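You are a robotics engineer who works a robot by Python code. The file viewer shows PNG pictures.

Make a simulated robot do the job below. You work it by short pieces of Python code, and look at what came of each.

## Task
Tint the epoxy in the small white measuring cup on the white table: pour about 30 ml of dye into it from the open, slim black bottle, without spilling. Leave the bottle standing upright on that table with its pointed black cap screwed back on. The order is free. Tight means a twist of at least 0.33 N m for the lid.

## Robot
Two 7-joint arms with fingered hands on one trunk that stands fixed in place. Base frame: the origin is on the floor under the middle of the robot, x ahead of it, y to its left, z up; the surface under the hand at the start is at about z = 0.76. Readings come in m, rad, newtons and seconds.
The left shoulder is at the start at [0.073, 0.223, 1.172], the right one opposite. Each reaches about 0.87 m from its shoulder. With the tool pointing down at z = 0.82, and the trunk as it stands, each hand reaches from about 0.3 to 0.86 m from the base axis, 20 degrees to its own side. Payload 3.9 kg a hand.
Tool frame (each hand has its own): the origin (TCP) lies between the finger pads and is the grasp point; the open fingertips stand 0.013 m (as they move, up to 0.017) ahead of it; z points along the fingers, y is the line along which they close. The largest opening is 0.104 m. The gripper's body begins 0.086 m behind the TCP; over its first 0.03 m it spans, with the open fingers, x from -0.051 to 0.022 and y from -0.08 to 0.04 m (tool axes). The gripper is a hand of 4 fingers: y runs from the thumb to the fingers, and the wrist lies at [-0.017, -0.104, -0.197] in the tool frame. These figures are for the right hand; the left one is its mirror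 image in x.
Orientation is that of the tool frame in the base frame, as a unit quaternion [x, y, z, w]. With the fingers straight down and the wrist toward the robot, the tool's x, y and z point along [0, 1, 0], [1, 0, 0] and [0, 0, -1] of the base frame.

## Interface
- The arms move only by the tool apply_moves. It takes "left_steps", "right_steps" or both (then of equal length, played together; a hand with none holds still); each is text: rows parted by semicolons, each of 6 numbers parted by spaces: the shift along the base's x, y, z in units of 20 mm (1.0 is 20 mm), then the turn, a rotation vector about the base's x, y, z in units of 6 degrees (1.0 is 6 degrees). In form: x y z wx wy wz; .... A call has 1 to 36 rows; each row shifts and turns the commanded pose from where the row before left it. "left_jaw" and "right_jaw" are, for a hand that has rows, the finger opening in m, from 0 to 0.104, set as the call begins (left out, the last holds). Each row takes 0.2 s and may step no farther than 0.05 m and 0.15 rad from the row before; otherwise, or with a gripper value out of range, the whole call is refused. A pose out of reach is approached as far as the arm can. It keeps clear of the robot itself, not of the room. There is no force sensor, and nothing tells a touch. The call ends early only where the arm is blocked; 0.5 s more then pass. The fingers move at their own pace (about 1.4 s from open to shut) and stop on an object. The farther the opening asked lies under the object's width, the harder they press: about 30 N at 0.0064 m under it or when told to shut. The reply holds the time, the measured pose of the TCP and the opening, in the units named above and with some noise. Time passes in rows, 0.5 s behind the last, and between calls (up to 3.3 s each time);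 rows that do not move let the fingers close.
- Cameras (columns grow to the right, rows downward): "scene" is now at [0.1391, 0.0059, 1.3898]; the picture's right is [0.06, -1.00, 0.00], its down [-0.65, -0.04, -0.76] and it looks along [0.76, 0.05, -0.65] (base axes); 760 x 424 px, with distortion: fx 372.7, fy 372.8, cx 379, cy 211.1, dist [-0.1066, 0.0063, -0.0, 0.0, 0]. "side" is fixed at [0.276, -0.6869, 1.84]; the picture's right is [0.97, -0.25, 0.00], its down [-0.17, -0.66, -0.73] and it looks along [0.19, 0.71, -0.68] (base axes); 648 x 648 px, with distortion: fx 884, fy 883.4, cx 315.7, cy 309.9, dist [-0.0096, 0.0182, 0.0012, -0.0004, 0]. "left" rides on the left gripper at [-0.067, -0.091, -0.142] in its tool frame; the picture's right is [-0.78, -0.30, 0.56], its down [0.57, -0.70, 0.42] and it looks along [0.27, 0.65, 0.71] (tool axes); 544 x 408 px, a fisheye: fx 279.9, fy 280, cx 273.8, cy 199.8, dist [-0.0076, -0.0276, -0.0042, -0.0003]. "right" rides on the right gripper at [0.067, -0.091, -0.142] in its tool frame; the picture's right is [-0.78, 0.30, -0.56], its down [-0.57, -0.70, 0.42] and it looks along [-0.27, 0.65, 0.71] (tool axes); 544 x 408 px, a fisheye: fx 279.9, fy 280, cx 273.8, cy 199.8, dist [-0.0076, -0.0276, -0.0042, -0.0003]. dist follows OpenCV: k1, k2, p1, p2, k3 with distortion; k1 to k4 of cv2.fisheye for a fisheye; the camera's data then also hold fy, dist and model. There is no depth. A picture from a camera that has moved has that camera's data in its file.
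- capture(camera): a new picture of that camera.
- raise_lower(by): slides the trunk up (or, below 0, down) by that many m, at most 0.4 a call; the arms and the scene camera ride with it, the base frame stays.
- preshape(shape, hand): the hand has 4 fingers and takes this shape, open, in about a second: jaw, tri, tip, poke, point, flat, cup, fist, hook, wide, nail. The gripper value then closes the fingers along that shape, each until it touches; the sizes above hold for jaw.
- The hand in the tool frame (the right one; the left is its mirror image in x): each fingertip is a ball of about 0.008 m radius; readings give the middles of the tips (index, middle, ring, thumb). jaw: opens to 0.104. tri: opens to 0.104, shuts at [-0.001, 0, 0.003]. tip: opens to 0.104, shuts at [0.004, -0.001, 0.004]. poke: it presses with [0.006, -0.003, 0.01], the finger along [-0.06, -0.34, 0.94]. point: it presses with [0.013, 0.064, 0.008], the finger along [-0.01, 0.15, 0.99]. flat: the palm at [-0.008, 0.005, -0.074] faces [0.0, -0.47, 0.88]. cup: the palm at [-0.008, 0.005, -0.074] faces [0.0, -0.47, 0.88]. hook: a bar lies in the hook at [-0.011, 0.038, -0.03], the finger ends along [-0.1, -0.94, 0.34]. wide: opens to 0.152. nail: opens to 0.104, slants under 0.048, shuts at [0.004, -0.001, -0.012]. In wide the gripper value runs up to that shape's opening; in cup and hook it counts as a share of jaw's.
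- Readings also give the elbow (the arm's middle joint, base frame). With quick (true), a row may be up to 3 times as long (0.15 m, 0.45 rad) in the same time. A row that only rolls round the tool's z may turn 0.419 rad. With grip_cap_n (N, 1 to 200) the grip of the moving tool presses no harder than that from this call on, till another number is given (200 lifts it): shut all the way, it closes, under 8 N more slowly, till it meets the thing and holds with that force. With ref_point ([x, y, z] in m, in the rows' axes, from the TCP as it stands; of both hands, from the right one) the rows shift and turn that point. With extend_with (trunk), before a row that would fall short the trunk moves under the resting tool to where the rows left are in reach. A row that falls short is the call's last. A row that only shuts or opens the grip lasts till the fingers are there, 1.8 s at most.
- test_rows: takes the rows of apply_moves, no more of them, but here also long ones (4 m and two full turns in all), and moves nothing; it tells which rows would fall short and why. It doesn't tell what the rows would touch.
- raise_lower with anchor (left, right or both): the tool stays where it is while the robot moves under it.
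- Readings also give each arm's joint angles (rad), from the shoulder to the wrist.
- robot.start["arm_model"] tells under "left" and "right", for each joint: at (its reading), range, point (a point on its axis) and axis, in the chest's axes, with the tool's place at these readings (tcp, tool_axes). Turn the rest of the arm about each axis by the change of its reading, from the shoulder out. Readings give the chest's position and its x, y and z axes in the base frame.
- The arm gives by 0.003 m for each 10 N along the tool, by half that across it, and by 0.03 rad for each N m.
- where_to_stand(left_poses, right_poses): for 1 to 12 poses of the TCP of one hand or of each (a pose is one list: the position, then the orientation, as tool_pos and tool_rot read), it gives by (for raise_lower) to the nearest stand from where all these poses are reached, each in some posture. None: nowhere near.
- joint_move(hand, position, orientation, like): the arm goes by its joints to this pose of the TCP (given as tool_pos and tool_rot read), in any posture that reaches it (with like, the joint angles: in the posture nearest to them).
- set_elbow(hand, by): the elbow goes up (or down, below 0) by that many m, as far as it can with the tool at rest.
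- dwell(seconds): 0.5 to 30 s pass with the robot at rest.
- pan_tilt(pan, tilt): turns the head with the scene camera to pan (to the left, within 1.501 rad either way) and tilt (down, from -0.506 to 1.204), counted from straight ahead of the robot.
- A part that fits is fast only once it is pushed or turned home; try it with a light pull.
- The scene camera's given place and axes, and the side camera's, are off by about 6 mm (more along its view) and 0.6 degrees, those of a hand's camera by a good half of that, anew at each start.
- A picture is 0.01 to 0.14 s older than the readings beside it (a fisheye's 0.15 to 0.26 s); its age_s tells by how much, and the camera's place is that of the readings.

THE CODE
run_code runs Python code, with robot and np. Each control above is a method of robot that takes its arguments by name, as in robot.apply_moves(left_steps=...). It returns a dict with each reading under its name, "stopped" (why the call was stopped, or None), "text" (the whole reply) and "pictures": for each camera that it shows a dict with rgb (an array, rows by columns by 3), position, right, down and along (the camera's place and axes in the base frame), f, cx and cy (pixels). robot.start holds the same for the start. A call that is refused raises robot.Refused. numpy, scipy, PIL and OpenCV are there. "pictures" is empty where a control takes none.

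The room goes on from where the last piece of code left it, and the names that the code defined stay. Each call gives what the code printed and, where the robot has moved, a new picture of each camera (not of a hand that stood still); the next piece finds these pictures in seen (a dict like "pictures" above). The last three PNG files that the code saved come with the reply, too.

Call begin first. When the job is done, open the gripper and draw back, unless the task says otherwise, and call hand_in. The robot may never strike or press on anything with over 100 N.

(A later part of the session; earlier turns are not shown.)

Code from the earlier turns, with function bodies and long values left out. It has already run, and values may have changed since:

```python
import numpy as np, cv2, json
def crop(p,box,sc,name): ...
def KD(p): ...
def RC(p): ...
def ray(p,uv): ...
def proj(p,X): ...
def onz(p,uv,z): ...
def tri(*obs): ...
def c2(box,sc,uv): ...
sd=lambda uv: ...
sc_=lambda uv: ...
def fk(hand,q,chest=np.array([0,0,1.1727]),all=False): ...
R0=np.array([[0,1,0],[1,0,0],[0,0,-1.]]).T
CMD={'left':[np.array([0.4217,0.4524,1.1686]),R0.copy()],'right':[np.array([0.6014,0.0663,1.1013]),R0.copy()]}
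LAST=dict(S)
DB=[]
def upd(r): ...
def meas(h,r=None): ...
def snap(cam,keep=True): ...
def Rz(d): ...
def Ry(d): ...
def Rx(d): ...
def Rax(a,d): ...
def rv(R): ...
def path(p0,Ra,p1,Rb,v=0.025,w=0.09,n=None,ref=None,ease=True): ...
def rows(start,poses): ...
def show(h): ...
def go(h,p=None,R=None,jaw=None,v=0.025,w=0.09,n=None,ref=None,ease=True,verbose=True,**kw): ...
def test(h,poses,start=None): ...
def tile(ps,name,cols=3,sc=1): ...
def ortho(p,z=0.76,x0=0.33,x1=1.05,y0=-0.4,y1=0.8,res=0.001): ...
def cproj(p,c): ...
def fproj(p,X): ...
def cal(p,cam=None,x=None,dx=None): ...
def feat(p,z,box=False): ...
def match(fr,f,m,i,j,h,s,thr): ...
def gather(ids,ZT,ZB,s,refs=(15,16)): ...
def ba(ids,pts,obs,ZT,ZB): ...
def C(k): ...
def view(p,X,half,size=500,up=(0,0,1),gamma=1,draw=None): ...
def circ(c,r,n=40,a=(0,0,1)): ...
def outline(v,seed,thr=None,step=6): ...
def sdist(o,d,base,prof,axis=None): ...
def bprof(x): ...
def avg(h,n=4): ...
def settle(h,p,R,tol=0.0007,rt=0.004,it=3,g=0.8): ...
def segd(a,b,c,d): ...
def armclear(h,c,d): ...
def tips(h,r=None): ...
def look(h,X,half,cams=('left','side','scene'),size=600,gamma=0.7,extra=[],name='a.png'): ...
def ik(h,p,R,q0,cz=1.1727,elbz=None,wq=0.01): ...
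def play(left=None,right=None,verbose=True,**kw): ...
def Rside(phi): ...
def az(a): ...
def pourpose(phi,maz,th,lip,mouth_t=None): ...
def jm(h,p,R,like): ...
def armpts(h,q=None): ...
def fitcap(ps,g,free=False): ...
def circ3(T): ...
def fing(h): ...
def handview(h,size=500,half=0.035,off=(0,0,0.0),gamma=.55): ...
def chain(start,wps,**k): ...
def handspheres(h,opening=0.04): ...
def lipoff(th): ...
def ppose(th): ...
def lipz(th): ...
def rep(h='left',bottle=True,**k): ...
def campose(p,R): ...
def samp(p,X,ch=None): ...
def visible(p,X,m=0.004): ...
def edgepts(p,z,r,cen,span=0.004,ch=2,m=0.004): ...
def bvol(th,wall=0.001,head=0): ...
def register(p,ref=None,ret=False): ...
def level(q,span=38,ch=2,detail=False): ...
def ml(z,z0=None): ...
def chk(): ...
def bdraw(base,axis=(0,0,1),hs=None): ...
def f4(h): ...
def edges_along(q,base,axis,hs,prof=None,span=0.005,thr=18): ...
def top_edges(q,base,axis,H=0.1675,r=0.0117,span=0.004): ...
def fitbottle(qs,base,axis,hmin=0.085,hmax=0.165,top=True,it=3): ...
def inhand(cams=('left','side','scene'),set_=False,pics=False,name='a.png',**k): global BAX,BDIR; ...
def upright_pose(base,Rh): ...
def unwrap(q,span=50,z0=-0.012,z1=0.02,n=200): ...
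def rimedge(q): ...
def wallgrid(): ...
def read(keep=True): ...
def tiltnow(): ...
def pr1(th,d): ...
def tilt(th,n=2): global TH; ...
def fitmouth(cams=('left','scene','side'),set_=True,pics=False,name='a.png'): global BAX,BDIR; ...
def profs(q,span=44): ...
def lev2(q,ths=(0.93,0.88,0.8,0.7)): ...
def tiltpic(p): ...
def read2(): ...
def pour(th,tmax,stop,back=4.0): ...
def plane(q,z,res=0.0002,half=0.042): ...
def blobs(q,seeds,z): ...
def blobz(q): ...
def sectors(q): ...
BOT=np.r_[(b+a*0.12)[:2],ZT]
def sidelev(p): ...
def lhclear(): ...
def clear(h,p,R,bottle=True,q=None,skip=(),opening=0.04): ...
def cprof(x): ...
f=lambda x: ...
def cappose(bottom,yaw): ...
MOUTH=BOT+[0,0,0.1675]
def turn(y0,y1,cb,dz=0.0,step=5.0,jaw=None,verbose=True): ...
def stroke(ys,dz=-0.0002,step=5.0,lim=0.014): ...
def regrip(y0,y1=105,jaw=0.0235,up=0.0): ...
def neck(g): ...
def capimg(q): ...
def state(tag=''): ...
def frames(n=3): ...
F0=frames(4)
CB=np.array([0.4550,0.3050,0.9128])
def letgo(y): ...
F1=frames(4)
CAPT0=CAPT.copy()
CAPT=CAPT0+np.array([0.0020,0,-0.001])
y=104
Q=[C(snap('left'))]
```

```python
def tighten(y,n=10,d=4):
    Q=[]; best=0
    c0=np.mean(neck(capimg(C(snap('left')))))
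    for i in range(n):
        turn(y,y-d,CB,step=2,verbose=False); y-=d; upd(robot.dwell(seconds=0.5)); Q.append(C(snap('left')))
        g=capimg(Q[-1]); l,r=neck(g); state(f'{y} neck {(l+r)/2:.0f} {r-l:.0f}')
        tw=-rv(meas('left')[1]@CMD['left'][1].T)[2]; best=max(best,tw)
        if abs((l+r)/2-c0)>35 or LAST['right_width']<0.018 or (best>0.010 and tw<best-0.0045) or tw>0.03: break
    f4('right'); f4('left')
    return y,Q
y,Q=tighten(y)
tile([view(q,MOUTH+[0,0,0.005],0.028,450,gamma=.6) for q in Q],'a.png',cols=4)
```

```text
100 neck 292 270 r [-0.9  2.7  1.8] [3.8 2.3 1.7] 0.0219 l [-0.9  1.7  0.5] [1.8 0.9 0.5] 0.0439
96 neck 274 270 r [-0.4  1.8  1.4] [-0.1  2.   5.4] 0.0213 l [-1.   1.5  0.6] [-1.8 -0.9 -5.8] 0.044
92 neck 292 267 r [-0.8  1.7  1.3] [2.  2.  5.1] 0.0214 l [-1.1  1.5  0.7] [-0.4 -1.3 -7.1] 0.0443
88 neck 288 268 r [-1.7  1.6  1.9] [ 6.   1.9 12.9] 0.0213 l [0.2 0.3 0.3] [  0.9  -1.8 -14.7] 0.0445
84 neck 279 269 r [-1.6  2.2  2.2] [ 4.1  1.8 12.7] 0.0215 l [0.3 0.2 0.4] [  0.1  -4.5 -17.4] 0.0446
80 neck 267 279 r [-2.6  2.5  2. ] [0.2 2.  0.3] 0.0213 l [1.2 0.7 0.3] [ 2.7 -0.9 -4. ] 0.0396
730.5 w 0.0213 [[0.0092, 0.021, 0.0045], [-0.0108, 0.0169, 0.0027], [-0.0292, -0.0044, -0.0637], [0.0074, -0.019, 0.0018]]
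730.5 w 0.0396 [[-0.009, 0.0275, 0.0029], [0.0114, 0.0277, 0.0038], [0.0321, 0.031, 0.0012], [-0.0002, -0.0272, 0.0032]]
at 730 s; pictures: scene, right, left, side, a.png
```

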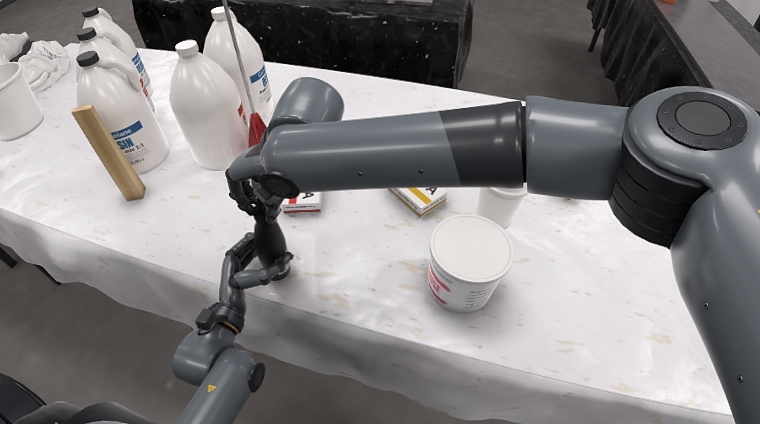

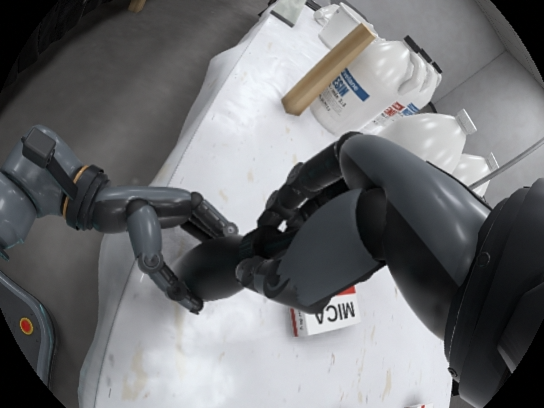

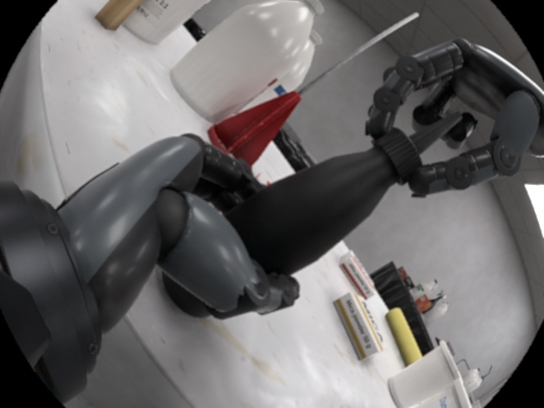

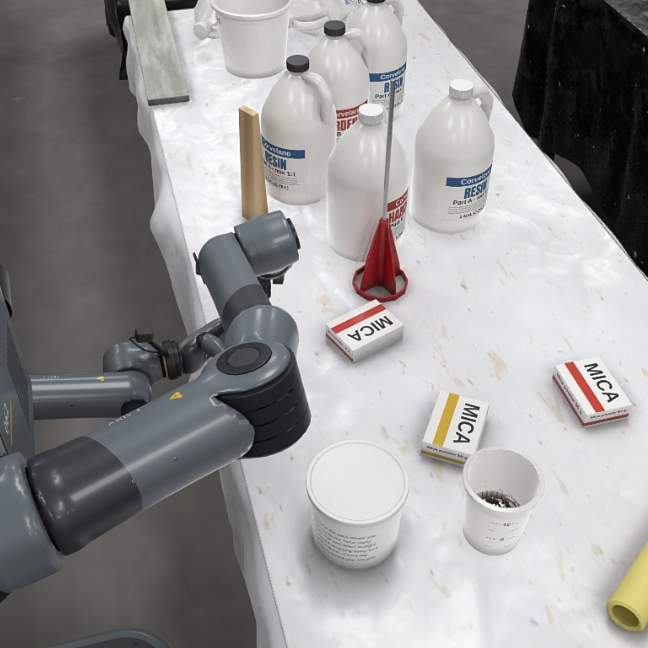

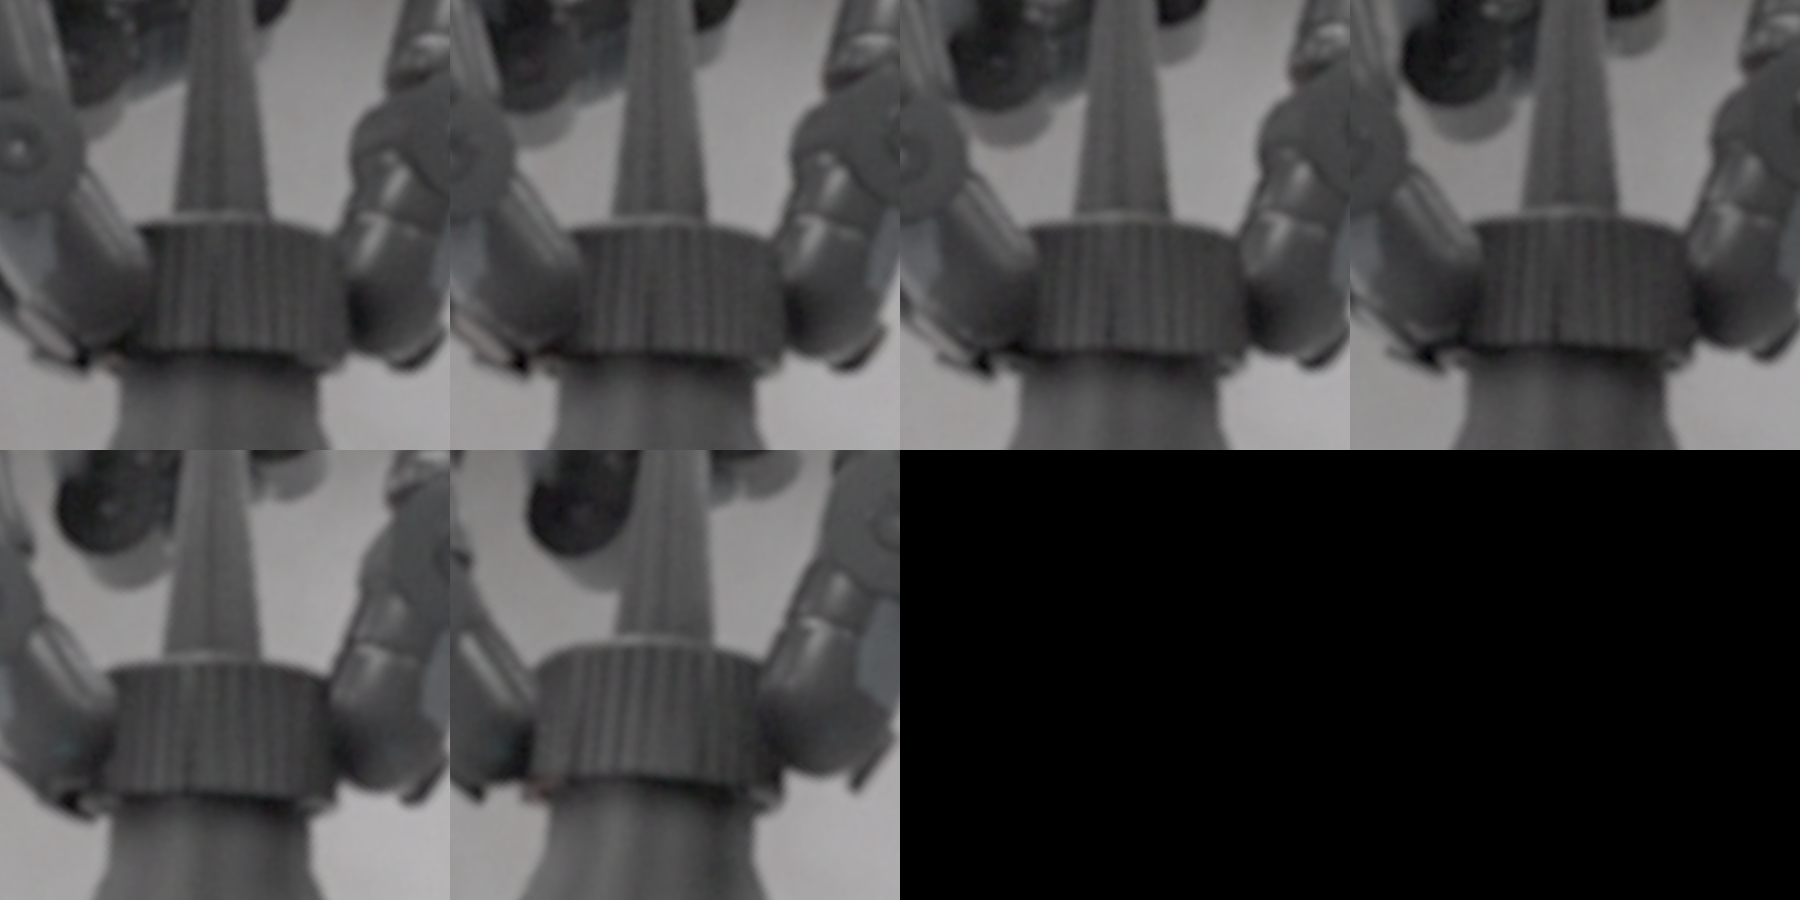

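```python
upd(robot.dwell(seconds=0.6)); state()
qs=[C(snap(c)) for c in ('left','scene','right')]
tile([view(q,np.array([0.4545,0.3054,0.85]),0.11,650,gamma=.6,draw=bdraw(BOT,np.array([0,0,1.]))) for q in qs],'a.png',cols=3)
```

```text
r [-0.7  2.2  2.7] [ 2.  -0.2 -3.7] 0.0209 l [0.9 0.9 0.2] [0.4 1.3 1.8] 0.0397
at 731 s; pictures: scene, side, a.png
```

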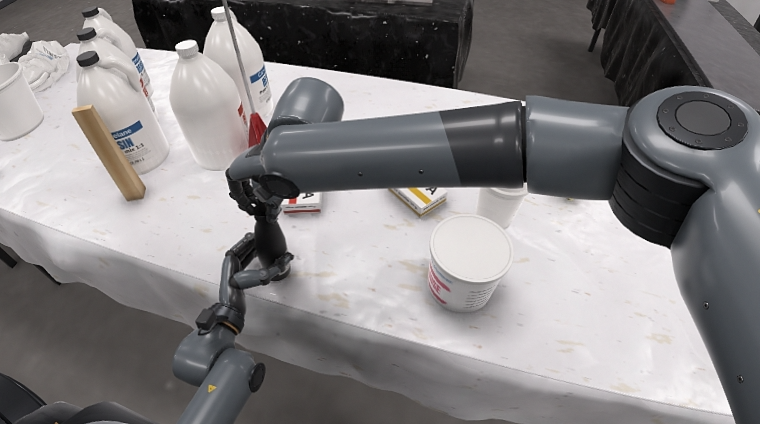

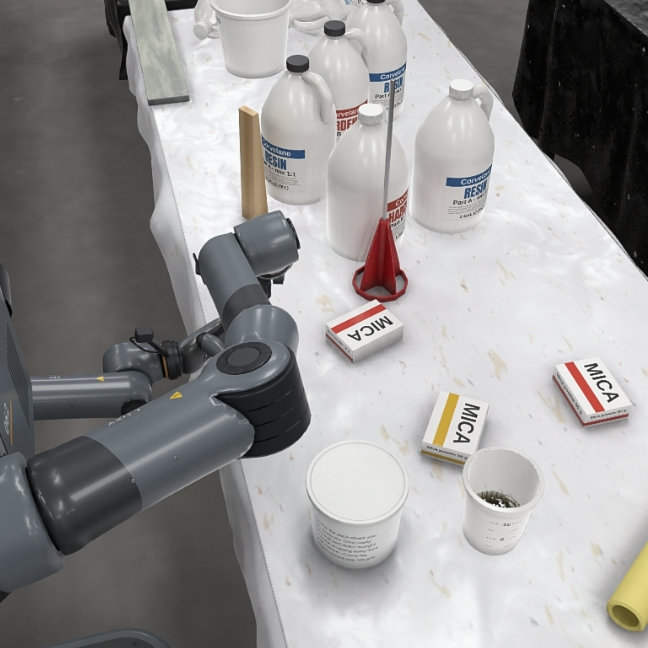

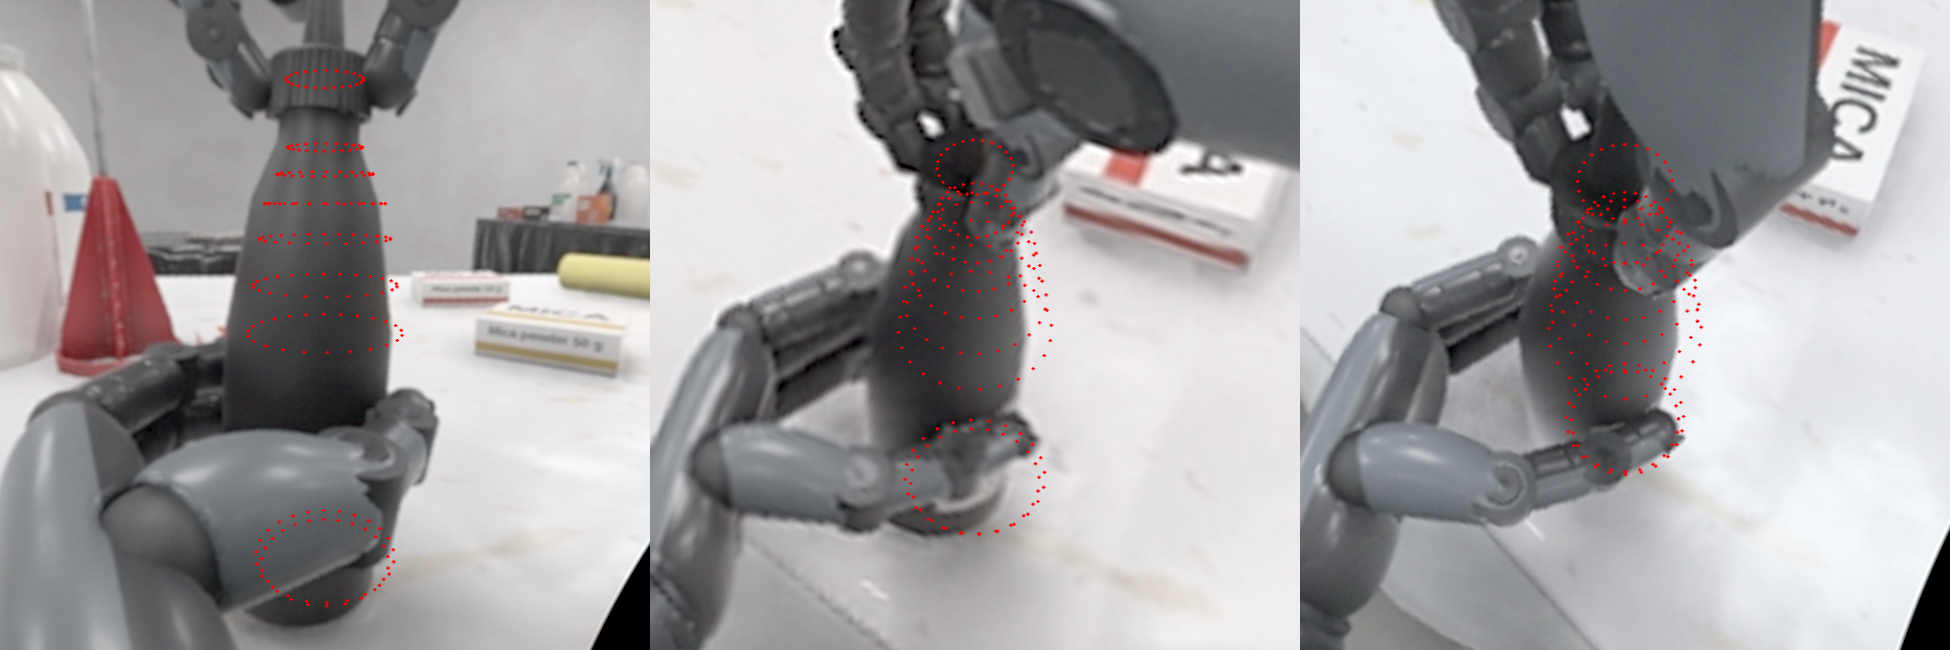

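```python
b0=np.array([0.440,0.313,0.760]); a0=np.array([0.04,-0.035,1]); a0/=np.linalg.norm(a0)
b,a,n,res=fitbottle(qs,b0,a0,hmin=0.08,hmax=0.15,top=False); print(b,a,np.degrees(np.arccos(a[2])),n,res)
for j in (0.019,0.0225,0.026,0.030,0.035,0.042,0.055):
    go('right',jaw=j,n=3,verbose=False); state(j)
upd(robot.dwell(seconds=1.0))
qs=[C(snap(c)) for c in ('left','scene','right')]
b,a,n,res=fitbottle(qs,np.array([0.440,0.313,0.759]),np.array([0,0,1.]),hmin=0.08,hmax=0.15,top=False); print(b,a,np.degrees(np.arccos(a[2])),n,res)
tile([view(q,np.array([0.4445,0.3104,0.86]),0.12,650,gamma=.6,draw=bdraw(b,a)) for q in qs],'a.png',cols=3)
f4('left')
```

```text
[0.4469 0.3132 0.7596] [ 0.0149 -0.0367  0.9992] 2.268539952504566 [42, 21, 11] 0.2973784867715031
0.019 r [-0.9  2.5  2.7] [ 2.  -0.2 -5.7] 0.0233 l [0.8 0.3 0.1] [0.4 1.3 1.8] 0.0407
0.0225 r [-1.   2.5  2.7] [ 0.   0.  -5.7] 0.0238 l [0.7 0.7 0.1] [0.4 1.3 1.8] 0.041
0.026 r [-0.8  2.2  2.2] [-2.   0.2 -5.7] 0.027 l [0.5 1.8 0.8] [0.4 1.3 1.8] 0.0398
0.03 r [-2.9  1.9  2.4] [-2.   0.2 -5.7] 0.0308 l [0.8 1.9 0.8] [-0.   0.  -1.3] 0.0398
0.035 r [-2.8  1.9  2.3] [-2.   0.2 -5.7] 0.0354 l [0.4 2.3 0.7] [-0.   0.  -1.3] 0.0397
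0.042 r [-2.8  1.9  2.3] [-2.   0.2 -5.7] 0.0413 l [0.5 2.2 0.6] [-0.   0.  -1.3] 0.0398
0.055 r [-2.7  1.8  2.3] [-2.   0.2 -5.7] 0.0528 l [0.5 2.2 0.6] [-0.   0.  -1.3] 0.0395
[0.4415 0.3097 0.7594] [0.024  0.0282 0.9993] 2.124218576912915 [42, 24, 10] 0.2098082539781847
739.8 w 0.0395 [[-0.0086, 0.0274, 0.0043], [0.0099, 0.0286, 0.0049], [0.0317, 0.0265, 0.0012], [0.0009, -0.0297, 0.0028]]
at 740 s; pictures: scene, right, side, a.png
```

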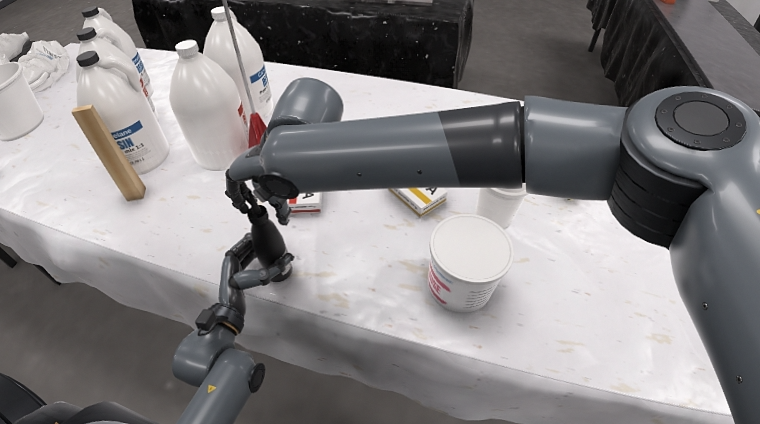

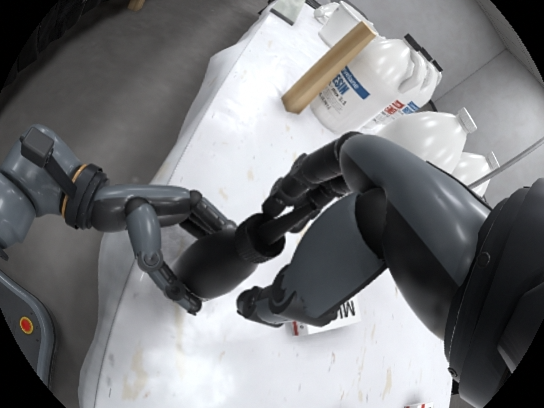

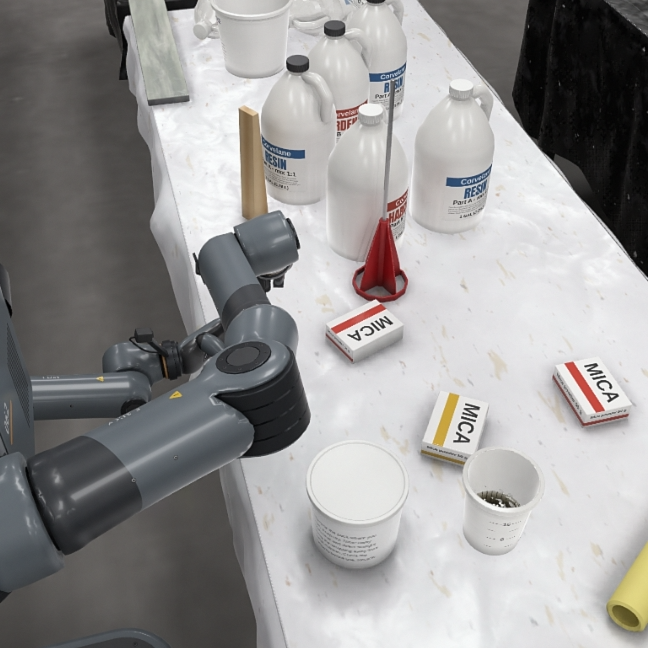

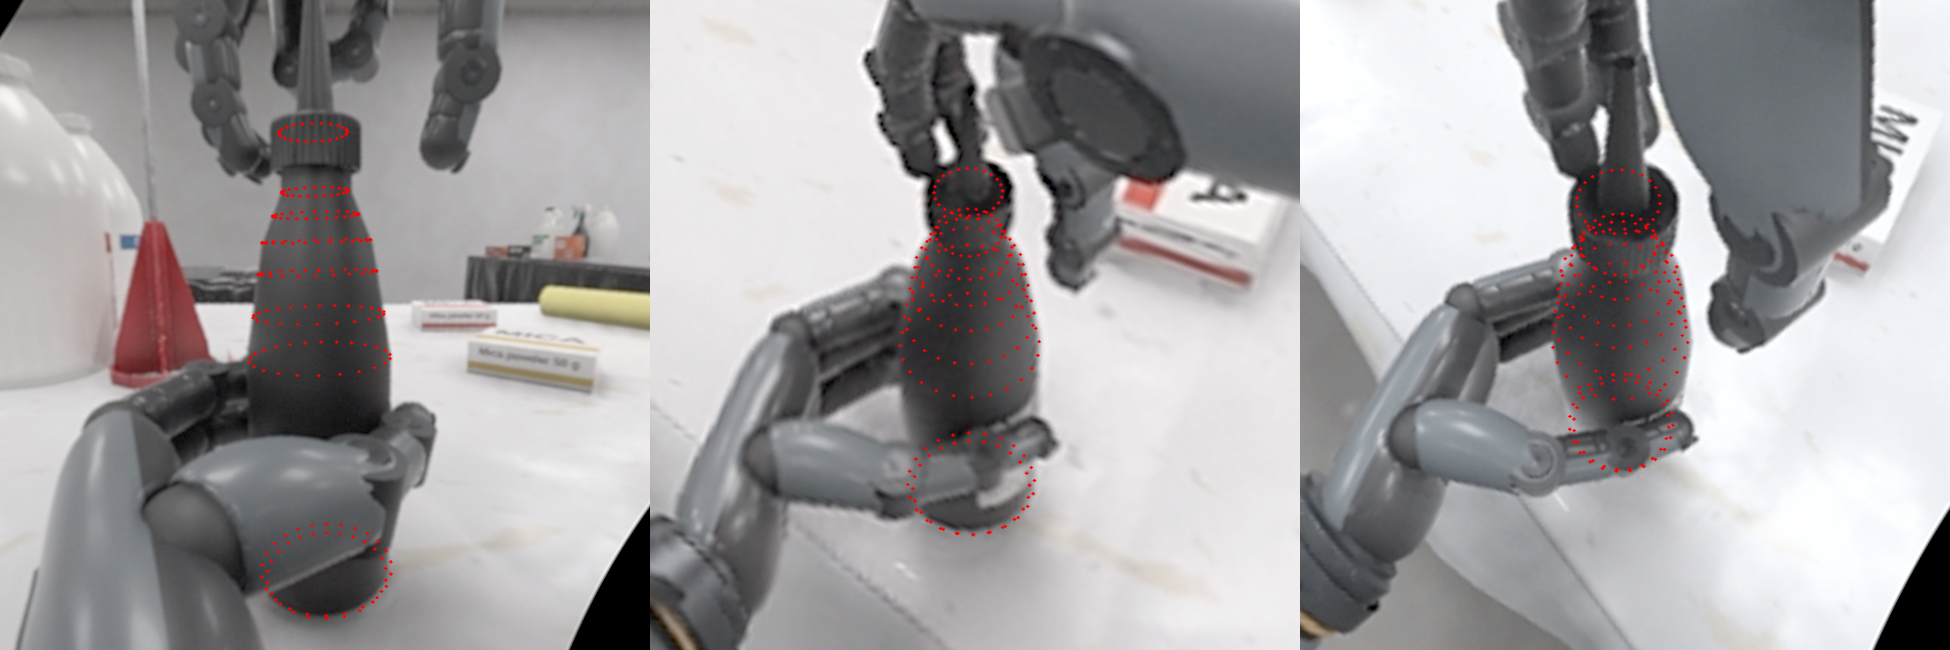

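```python
go('right',jaw=0.075,n=4,verbose=False)
p,R=CMD['right']
print(test('right',[(p+[0,0,0.10],R),(p+[0,-0.12,0.12],R)]))
go('right',p+[0,0,0.10],v=0.012)
upd(robot.dwell(seconds=0.6)); state()
qs=[C(snap(c)) for c in ('left','scene','right')]
b,a,n,res=fitbottle(qs,np.array([0.444,0.312,0.759]),np.array([0,0,1.]),hmin=0.08,hmax=0.15,top=False); print(b,a,np.degrees(np.arccos(a[2])),n,res)
F2=frames(3)
tile([view(F1[0],MOUTH+[0,0,0.005],0.028,600,gamma=.6),view(F2[0],b+a*0.1675+[0,0,0.005],0.028,600,gamma=.6),view(F2[0],b+a*0.13,0.13,600,gamma=.6)],'a.png',cols=3)
```

```text
every row is in reach
right fingertips at the last pose, as now bent (base frame): [[0.451, 0.231, 1.043], [0.473, 0.227, 1.043], [0.483, 0.172, 1.101], [0.447, 0.138, 1.044]]
{'stopped': None, 'text': 'every row is in reach\nright fingertips at the last pose, as now bent (base frame): [[0.451, 0.231, 1.043], [0.473, 0.227, 1.043], [0.483, 0.172, 1.101], [0.447, 0.138, 1.044]]', 'every row is in reach': '', 'right fingertips at the last pose, as now bent (base frame)': [[0.451, 0.231, 1.043], [0.473, 0.227, 1.043], [0.483, 0.172, 1.101], [0.447, 0.138, 1.044]], 'pictures': {}}
right pos [0.4545 0.3033 1.0272] err mm [-1.1  0.6  1.7] rot err [-0.002   0.0002 -0.0057] w 0.0763 q [1.833, 0.22, -1.419, 1.459, 1.662, -0.796, 0.257] elb [0.3648, -0.1411, 1.2569] chest z 1.1718 t 744.0
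 r [-1.1  0.6  1.5] [-2.   0.2 -5.7] 0.0763 l [0.5 2.1 0.7] [-0.   0.  -1.3] 0.0395
[0.443  0.3137 0.7595] [ 0.0001 -0.0106  0.9999] 0.6062324907753527 [42, 24, 13] 0.16996120413537158
at 745 s; pictures: scene, right, side, a.png
```

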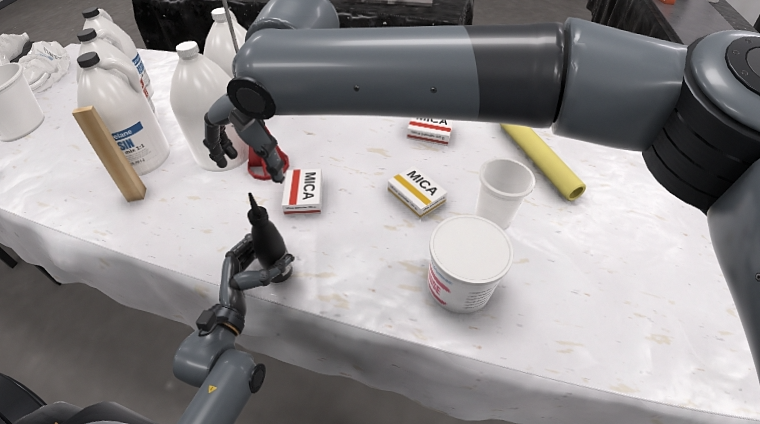

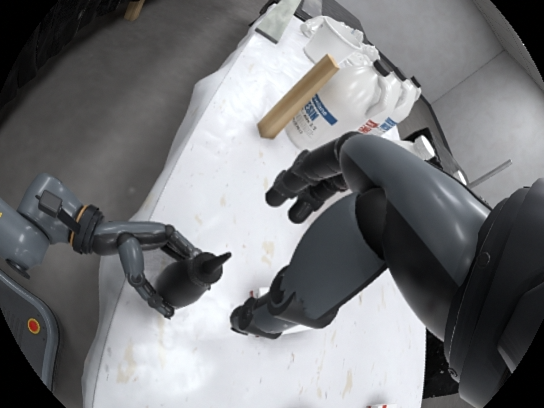

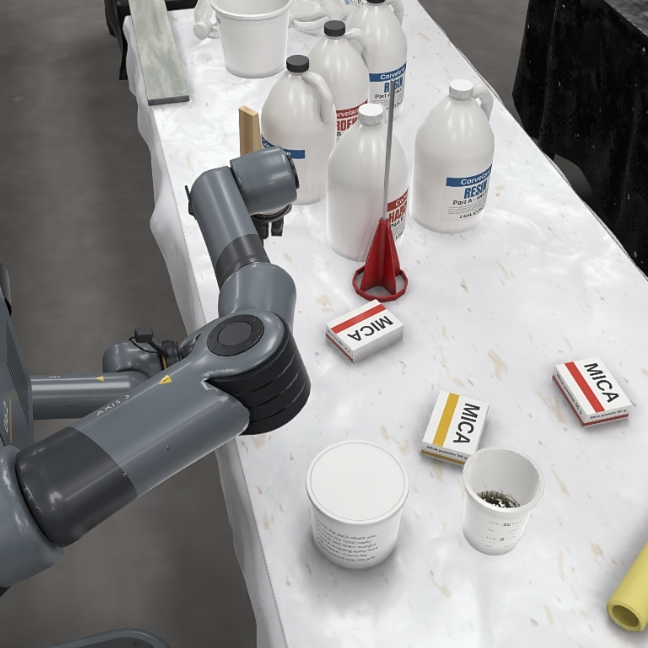

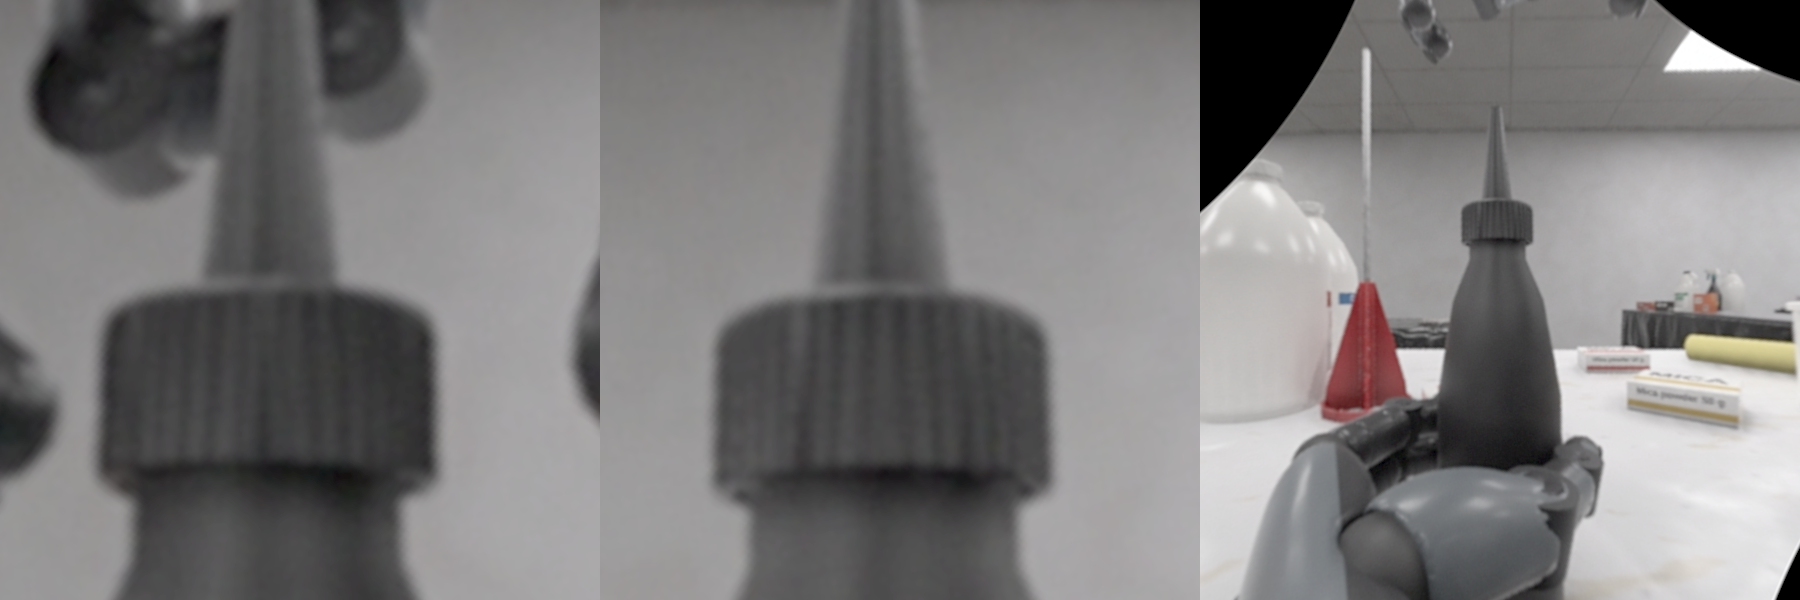

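```python
for j in (0.0445,0.049,0.055,0.065,0.085,0.10):
    go('left',jaw=j,n=3,verbose=False)
state(); f4('left')
tgt=(np.array([0.42,-0.22,1.03]),Rz(20)@R0)
r=test('right',[(np.array([0.44,0.05,1.03]),Rz(50)@R0),tgt])
if 'every row is in reach' in r['text']:
    go('right',np.array([0.44,0.05,1.03]),Rz(50)@R0,v=0.025); go('right',*tgt,v=0.025)
upd(robot.dwell(seconds=0.6))
qs=[C(snap(c)) for c in ('left','scene','side')]
b,a,n,res=fitbottle(qs,np.array([0.443,0.3137,0.759]),np.array([0,0,1.]),hmin=0.08,hmax=0.15,top=False); print(b,a,np.degrees(np.arccos(a[2])),n,res)
p,R=meas('left'); print('in left tool',R.T@(b+a*0.065-p))
tile([view(q,b+[0,0,0.1],0.13,600,gamma=.6) for q in qs],'a.png',cols=3)
```

```text
r [-1.1  0.7  1.5] [-2.   0.2 -5.7] 0.0763 l [0.5 2.1 0.7] [-0.   0.  -1.3] 0.0936
755.4 w 0.0936 [[-0.0117, 0.0572, 0.0035], [0.0113, 0.0585, 0.0031], [0.0343, 0.0579, 0.001], [-0.0004, -0.058, 0.0026]]
right hand would fall short: row 2 (row 2: joint 4, 6 at its end (1 is at the shoulder); short by 0.147 m and 0.279 rad; another posture of the arm reaches the last pose; with extend_with the robot looks for a place from which the rows are in reach)
right fingertips at the last pose, as now bent (base frame): [[0.457, -0.193, 1.028], [0.465, -0.213, 1.028], [0.422, -0.249, 1.086], [0.375, -0.235, 1.029]]
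[0.4411 0.3123 0.7594] [ 0.0082 -0.0002  1.    ] 0.4714181904216458 [43, 29] 0.26031431506653285
in left tool [-0.0007 -0.0037 -0.0161]
at 757 s; pictures: scene, left, side, a.png
```

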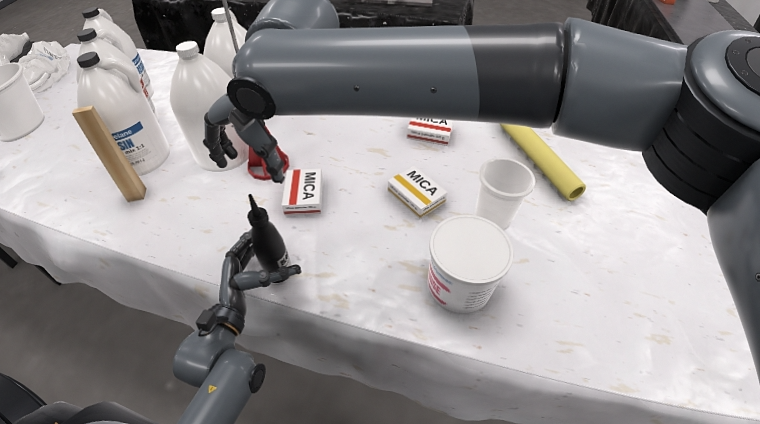

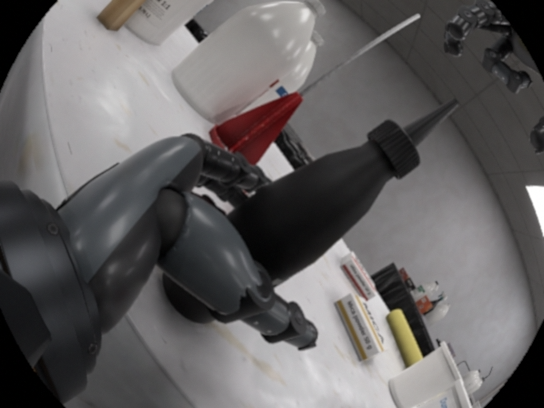

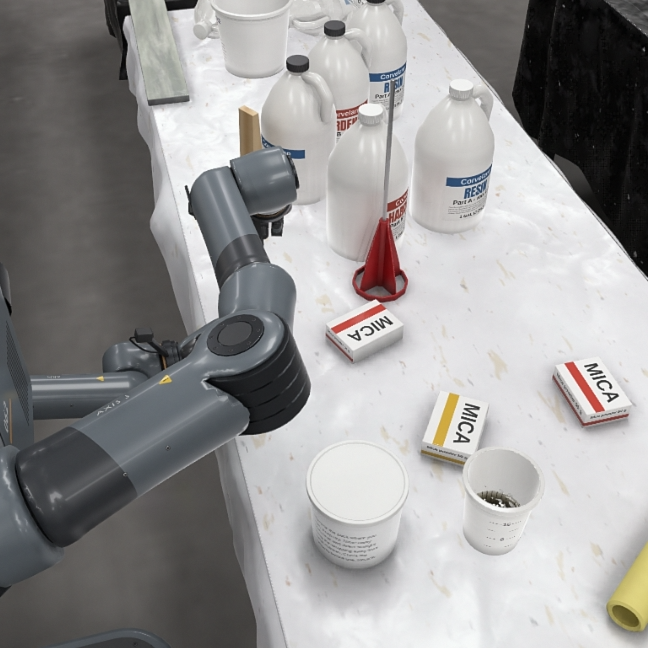

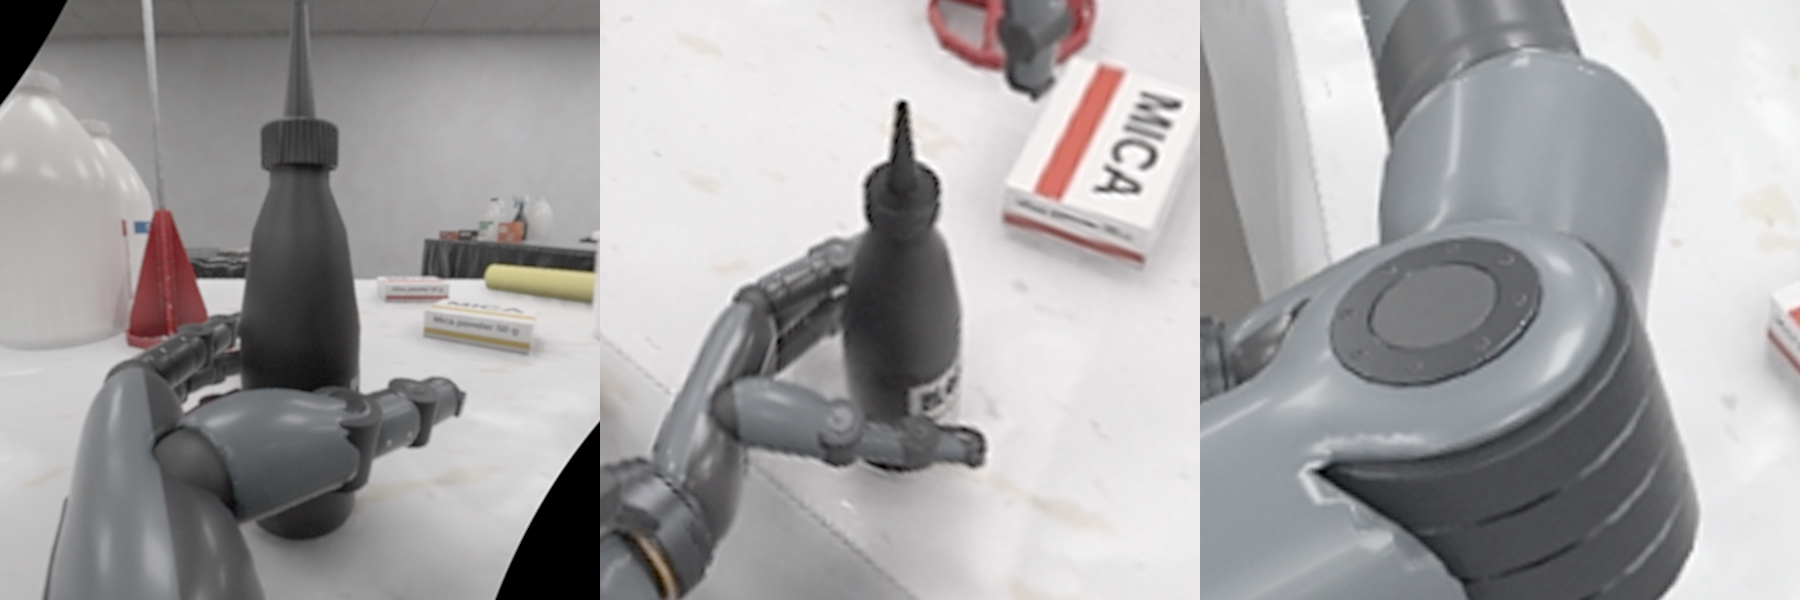

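```python
pL,RL=CMD['left']
for d in (0.08,0.11,0.14):
    print('L',d); test('left',[(pL-RL[:,2]*d,RL)])
print('L up'); test('left',[(pL-RL[:,2]*0.08,RL),(pL-RL[:,2]*0.14+[0,0.03,0.0],RL)])
for tg in ([(0.50,0.05,1.03,70),(0.55,-0.20,1.03,55)],[(0.50,0.05,1.03,70),(0.52,-0.30,1.02,45)],[(0.50,0.05,1.03,70),(0.55,-0.10,1.03,60)]):
    print(tg); test('right',[(np.array(t[:3]),Rz(t[3])@R0) for t in tg])
```

```text
L 0.08
every row is in reach
left fingertips at the last pose, as now bent (base frame): [[0.426, 0.396, 0.835], [0.428, 0.396, 0.812], [0.425, 0.398, 0.788], [0.36, 0.302, 0.823]]
L 0.11
every row is in reach
left fingertips at the last pose, as now bent (base frame): [[0.402, 0.413, 0.835], [0.403, 0.413, 0.812], [0.401, 0.415, 0.788], [0.335, 0.319, 0.823]]
L 0.14
every row is in reach
left fingertips at the last pose, as now bent (base frame): [[0.377, 0.43, 0.835], [0.379, 0.43, 0.812], [0.376, 0.432, 0.788], [0.311, 0.336, 0.823]]
L up
every row is in reach
left fingertips at the last pose, as now bent (base frame): [[0.377, 0.46, 0.835], [0.379, 0.46, 0.812], [0.376, 0.462, 0.788], [0.311, 0.366, 0.823]]
[(0.5, 0.05, 1.03, 70), (0.55, -0.2, 1.03, 55)]
every row is in reach
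right fingertips at the last pose, as now bent (base frame): [[0.566, -0.155, 1.028], [0.584, -0.168, 1.028], [0.569, -0.221, 1.086], [0.522, -0.237, 1.029]]
[(0.5, 0.05, 1.03, 70), (0.52, -0.3, 1.02, 45)]
every row is in reach
right fingertips at the last pose, as now bent (base frame): [[0.543, -0.259, 1.018], [0.558, -0.274, 1.018], [0.535, -0.324, 1.076], [0.486, -0.332, 1.019]]
[(0.5, 0.05, 1.03, 70), (0.55, -0.1, 1.03, 60)]
every row is in reach
right fingertips at the last pose, as now bent (base frame): [[0.562, -0.054, 1.028], [0.581, -0.065, 1.028], [0.571, -0.119, 1.086], [0.526, -0.139, 1.029]]
at 760 s; pictures: scene, side
```

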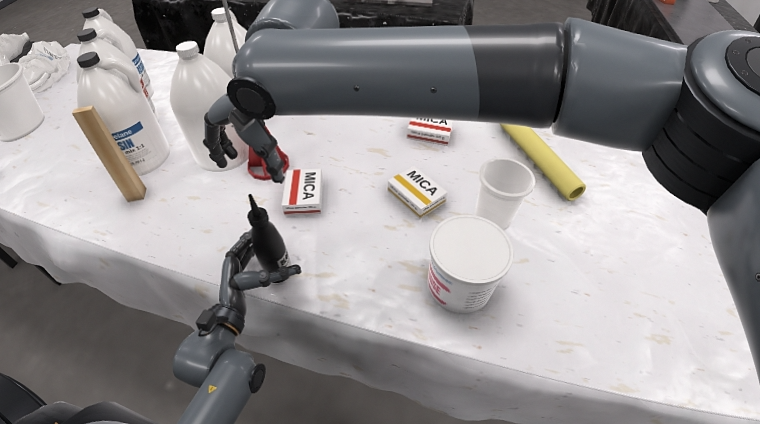

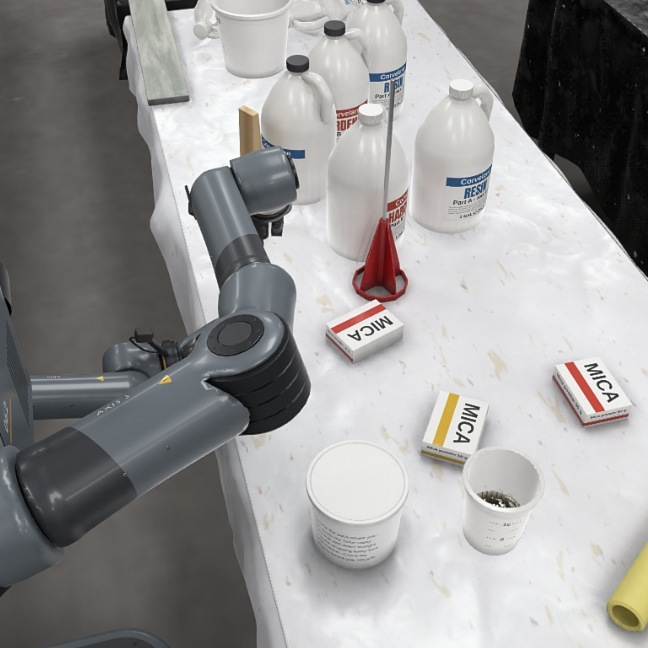

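```python
go('left',pL-RL[:,2]*0.07+[0,0,0.005],RL,v=0.008)
go('left',pL-RL[:,2]*0.14+[0,0.02,0.02],RL,v=0.012)
go('right',np.array([0.50,0.05,1.03]),Rz(70)@R0,v=0.022); go('right',np.array([0.52,-0.30,1.02]),Rz(45)@R0,v=0.022)
upd(robot.dwell(seconds=1.0))
qs=[C(snap(c)) for c in ('left','scene','side')]
b,a,n,res=fitbottle(qs,np.array([0.443,0.3137,0.759]),np.array([0,0,1.]),hmin=0.08,hmax=0.15,top=False); print(b,a,np.degrees(np.arccos(a[2])),n,res)
tile([view(q,b+[0,0,0.11],0.14,600,gamma=.6) for q in qs],'a.png',cols=3)
from PIL import Image
print(DB[15].get('cam'))
Image.fromarray(np.hstack([robot.start['pictures']['side']['rgb'],qs[2]['rgb']])).save('b.png')
```

```text
left pos [0.4002 0.3449 0.8275] err mm [ 1.   0.8 -0.5] rot err [-0.      0.     -0.0013] w 0.0936 q [-0.775, 0.314, -0.075, 1.983, 0.274, 0.37, 1.574] elb [-0.1254, 0.2881, 0.9608] chest z 1.1718 t 765.7
left pos [0.3442 0.4055 0.8451] err mm [2.3 1.2 2.1] rot err [-0.      0.     -0.0013] w 0.0936 q [-0.929, 0.473, 0.016, 1.981, 0.33, 0.518, 1.702] elb [-0.1587, 0.3265, 1.0093] chest z 1.1719 t 768.4
right pos [0.4989 0.0527 1.0321] err mm [-1.1  2.7  2.1] rot err [ 0.0056 -0.003  -0.0049] w 0.0763 q [1.688, 1.019, -1.464, 2.086, 1.651, -0.752, 0.234] elb [0.3258, -0.3664, 1.2716] chest z 1.1716 t 772.4
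right pos [ 0.5187 -0.2985  1.0219] err mm [-1.3  1.5  1.9] rot err [ 0.0037 -0.0015 -0.0005] w 0.0763 q [1.45, 1.848, -1.44, 2.143, 2.004, -0.785, -0.291] elb [0.1297, -0.4923, 1.2752] chest z 1.1714 t 777.8
[0.4417 0.3127 0.7585] [0.0106 0.0021 0.9999] 0.6197485027504532 [38, 33, 35] 0.17160336926791844
side
at 780 s; pictures: scene, right, left, side, a.png, b.png
```

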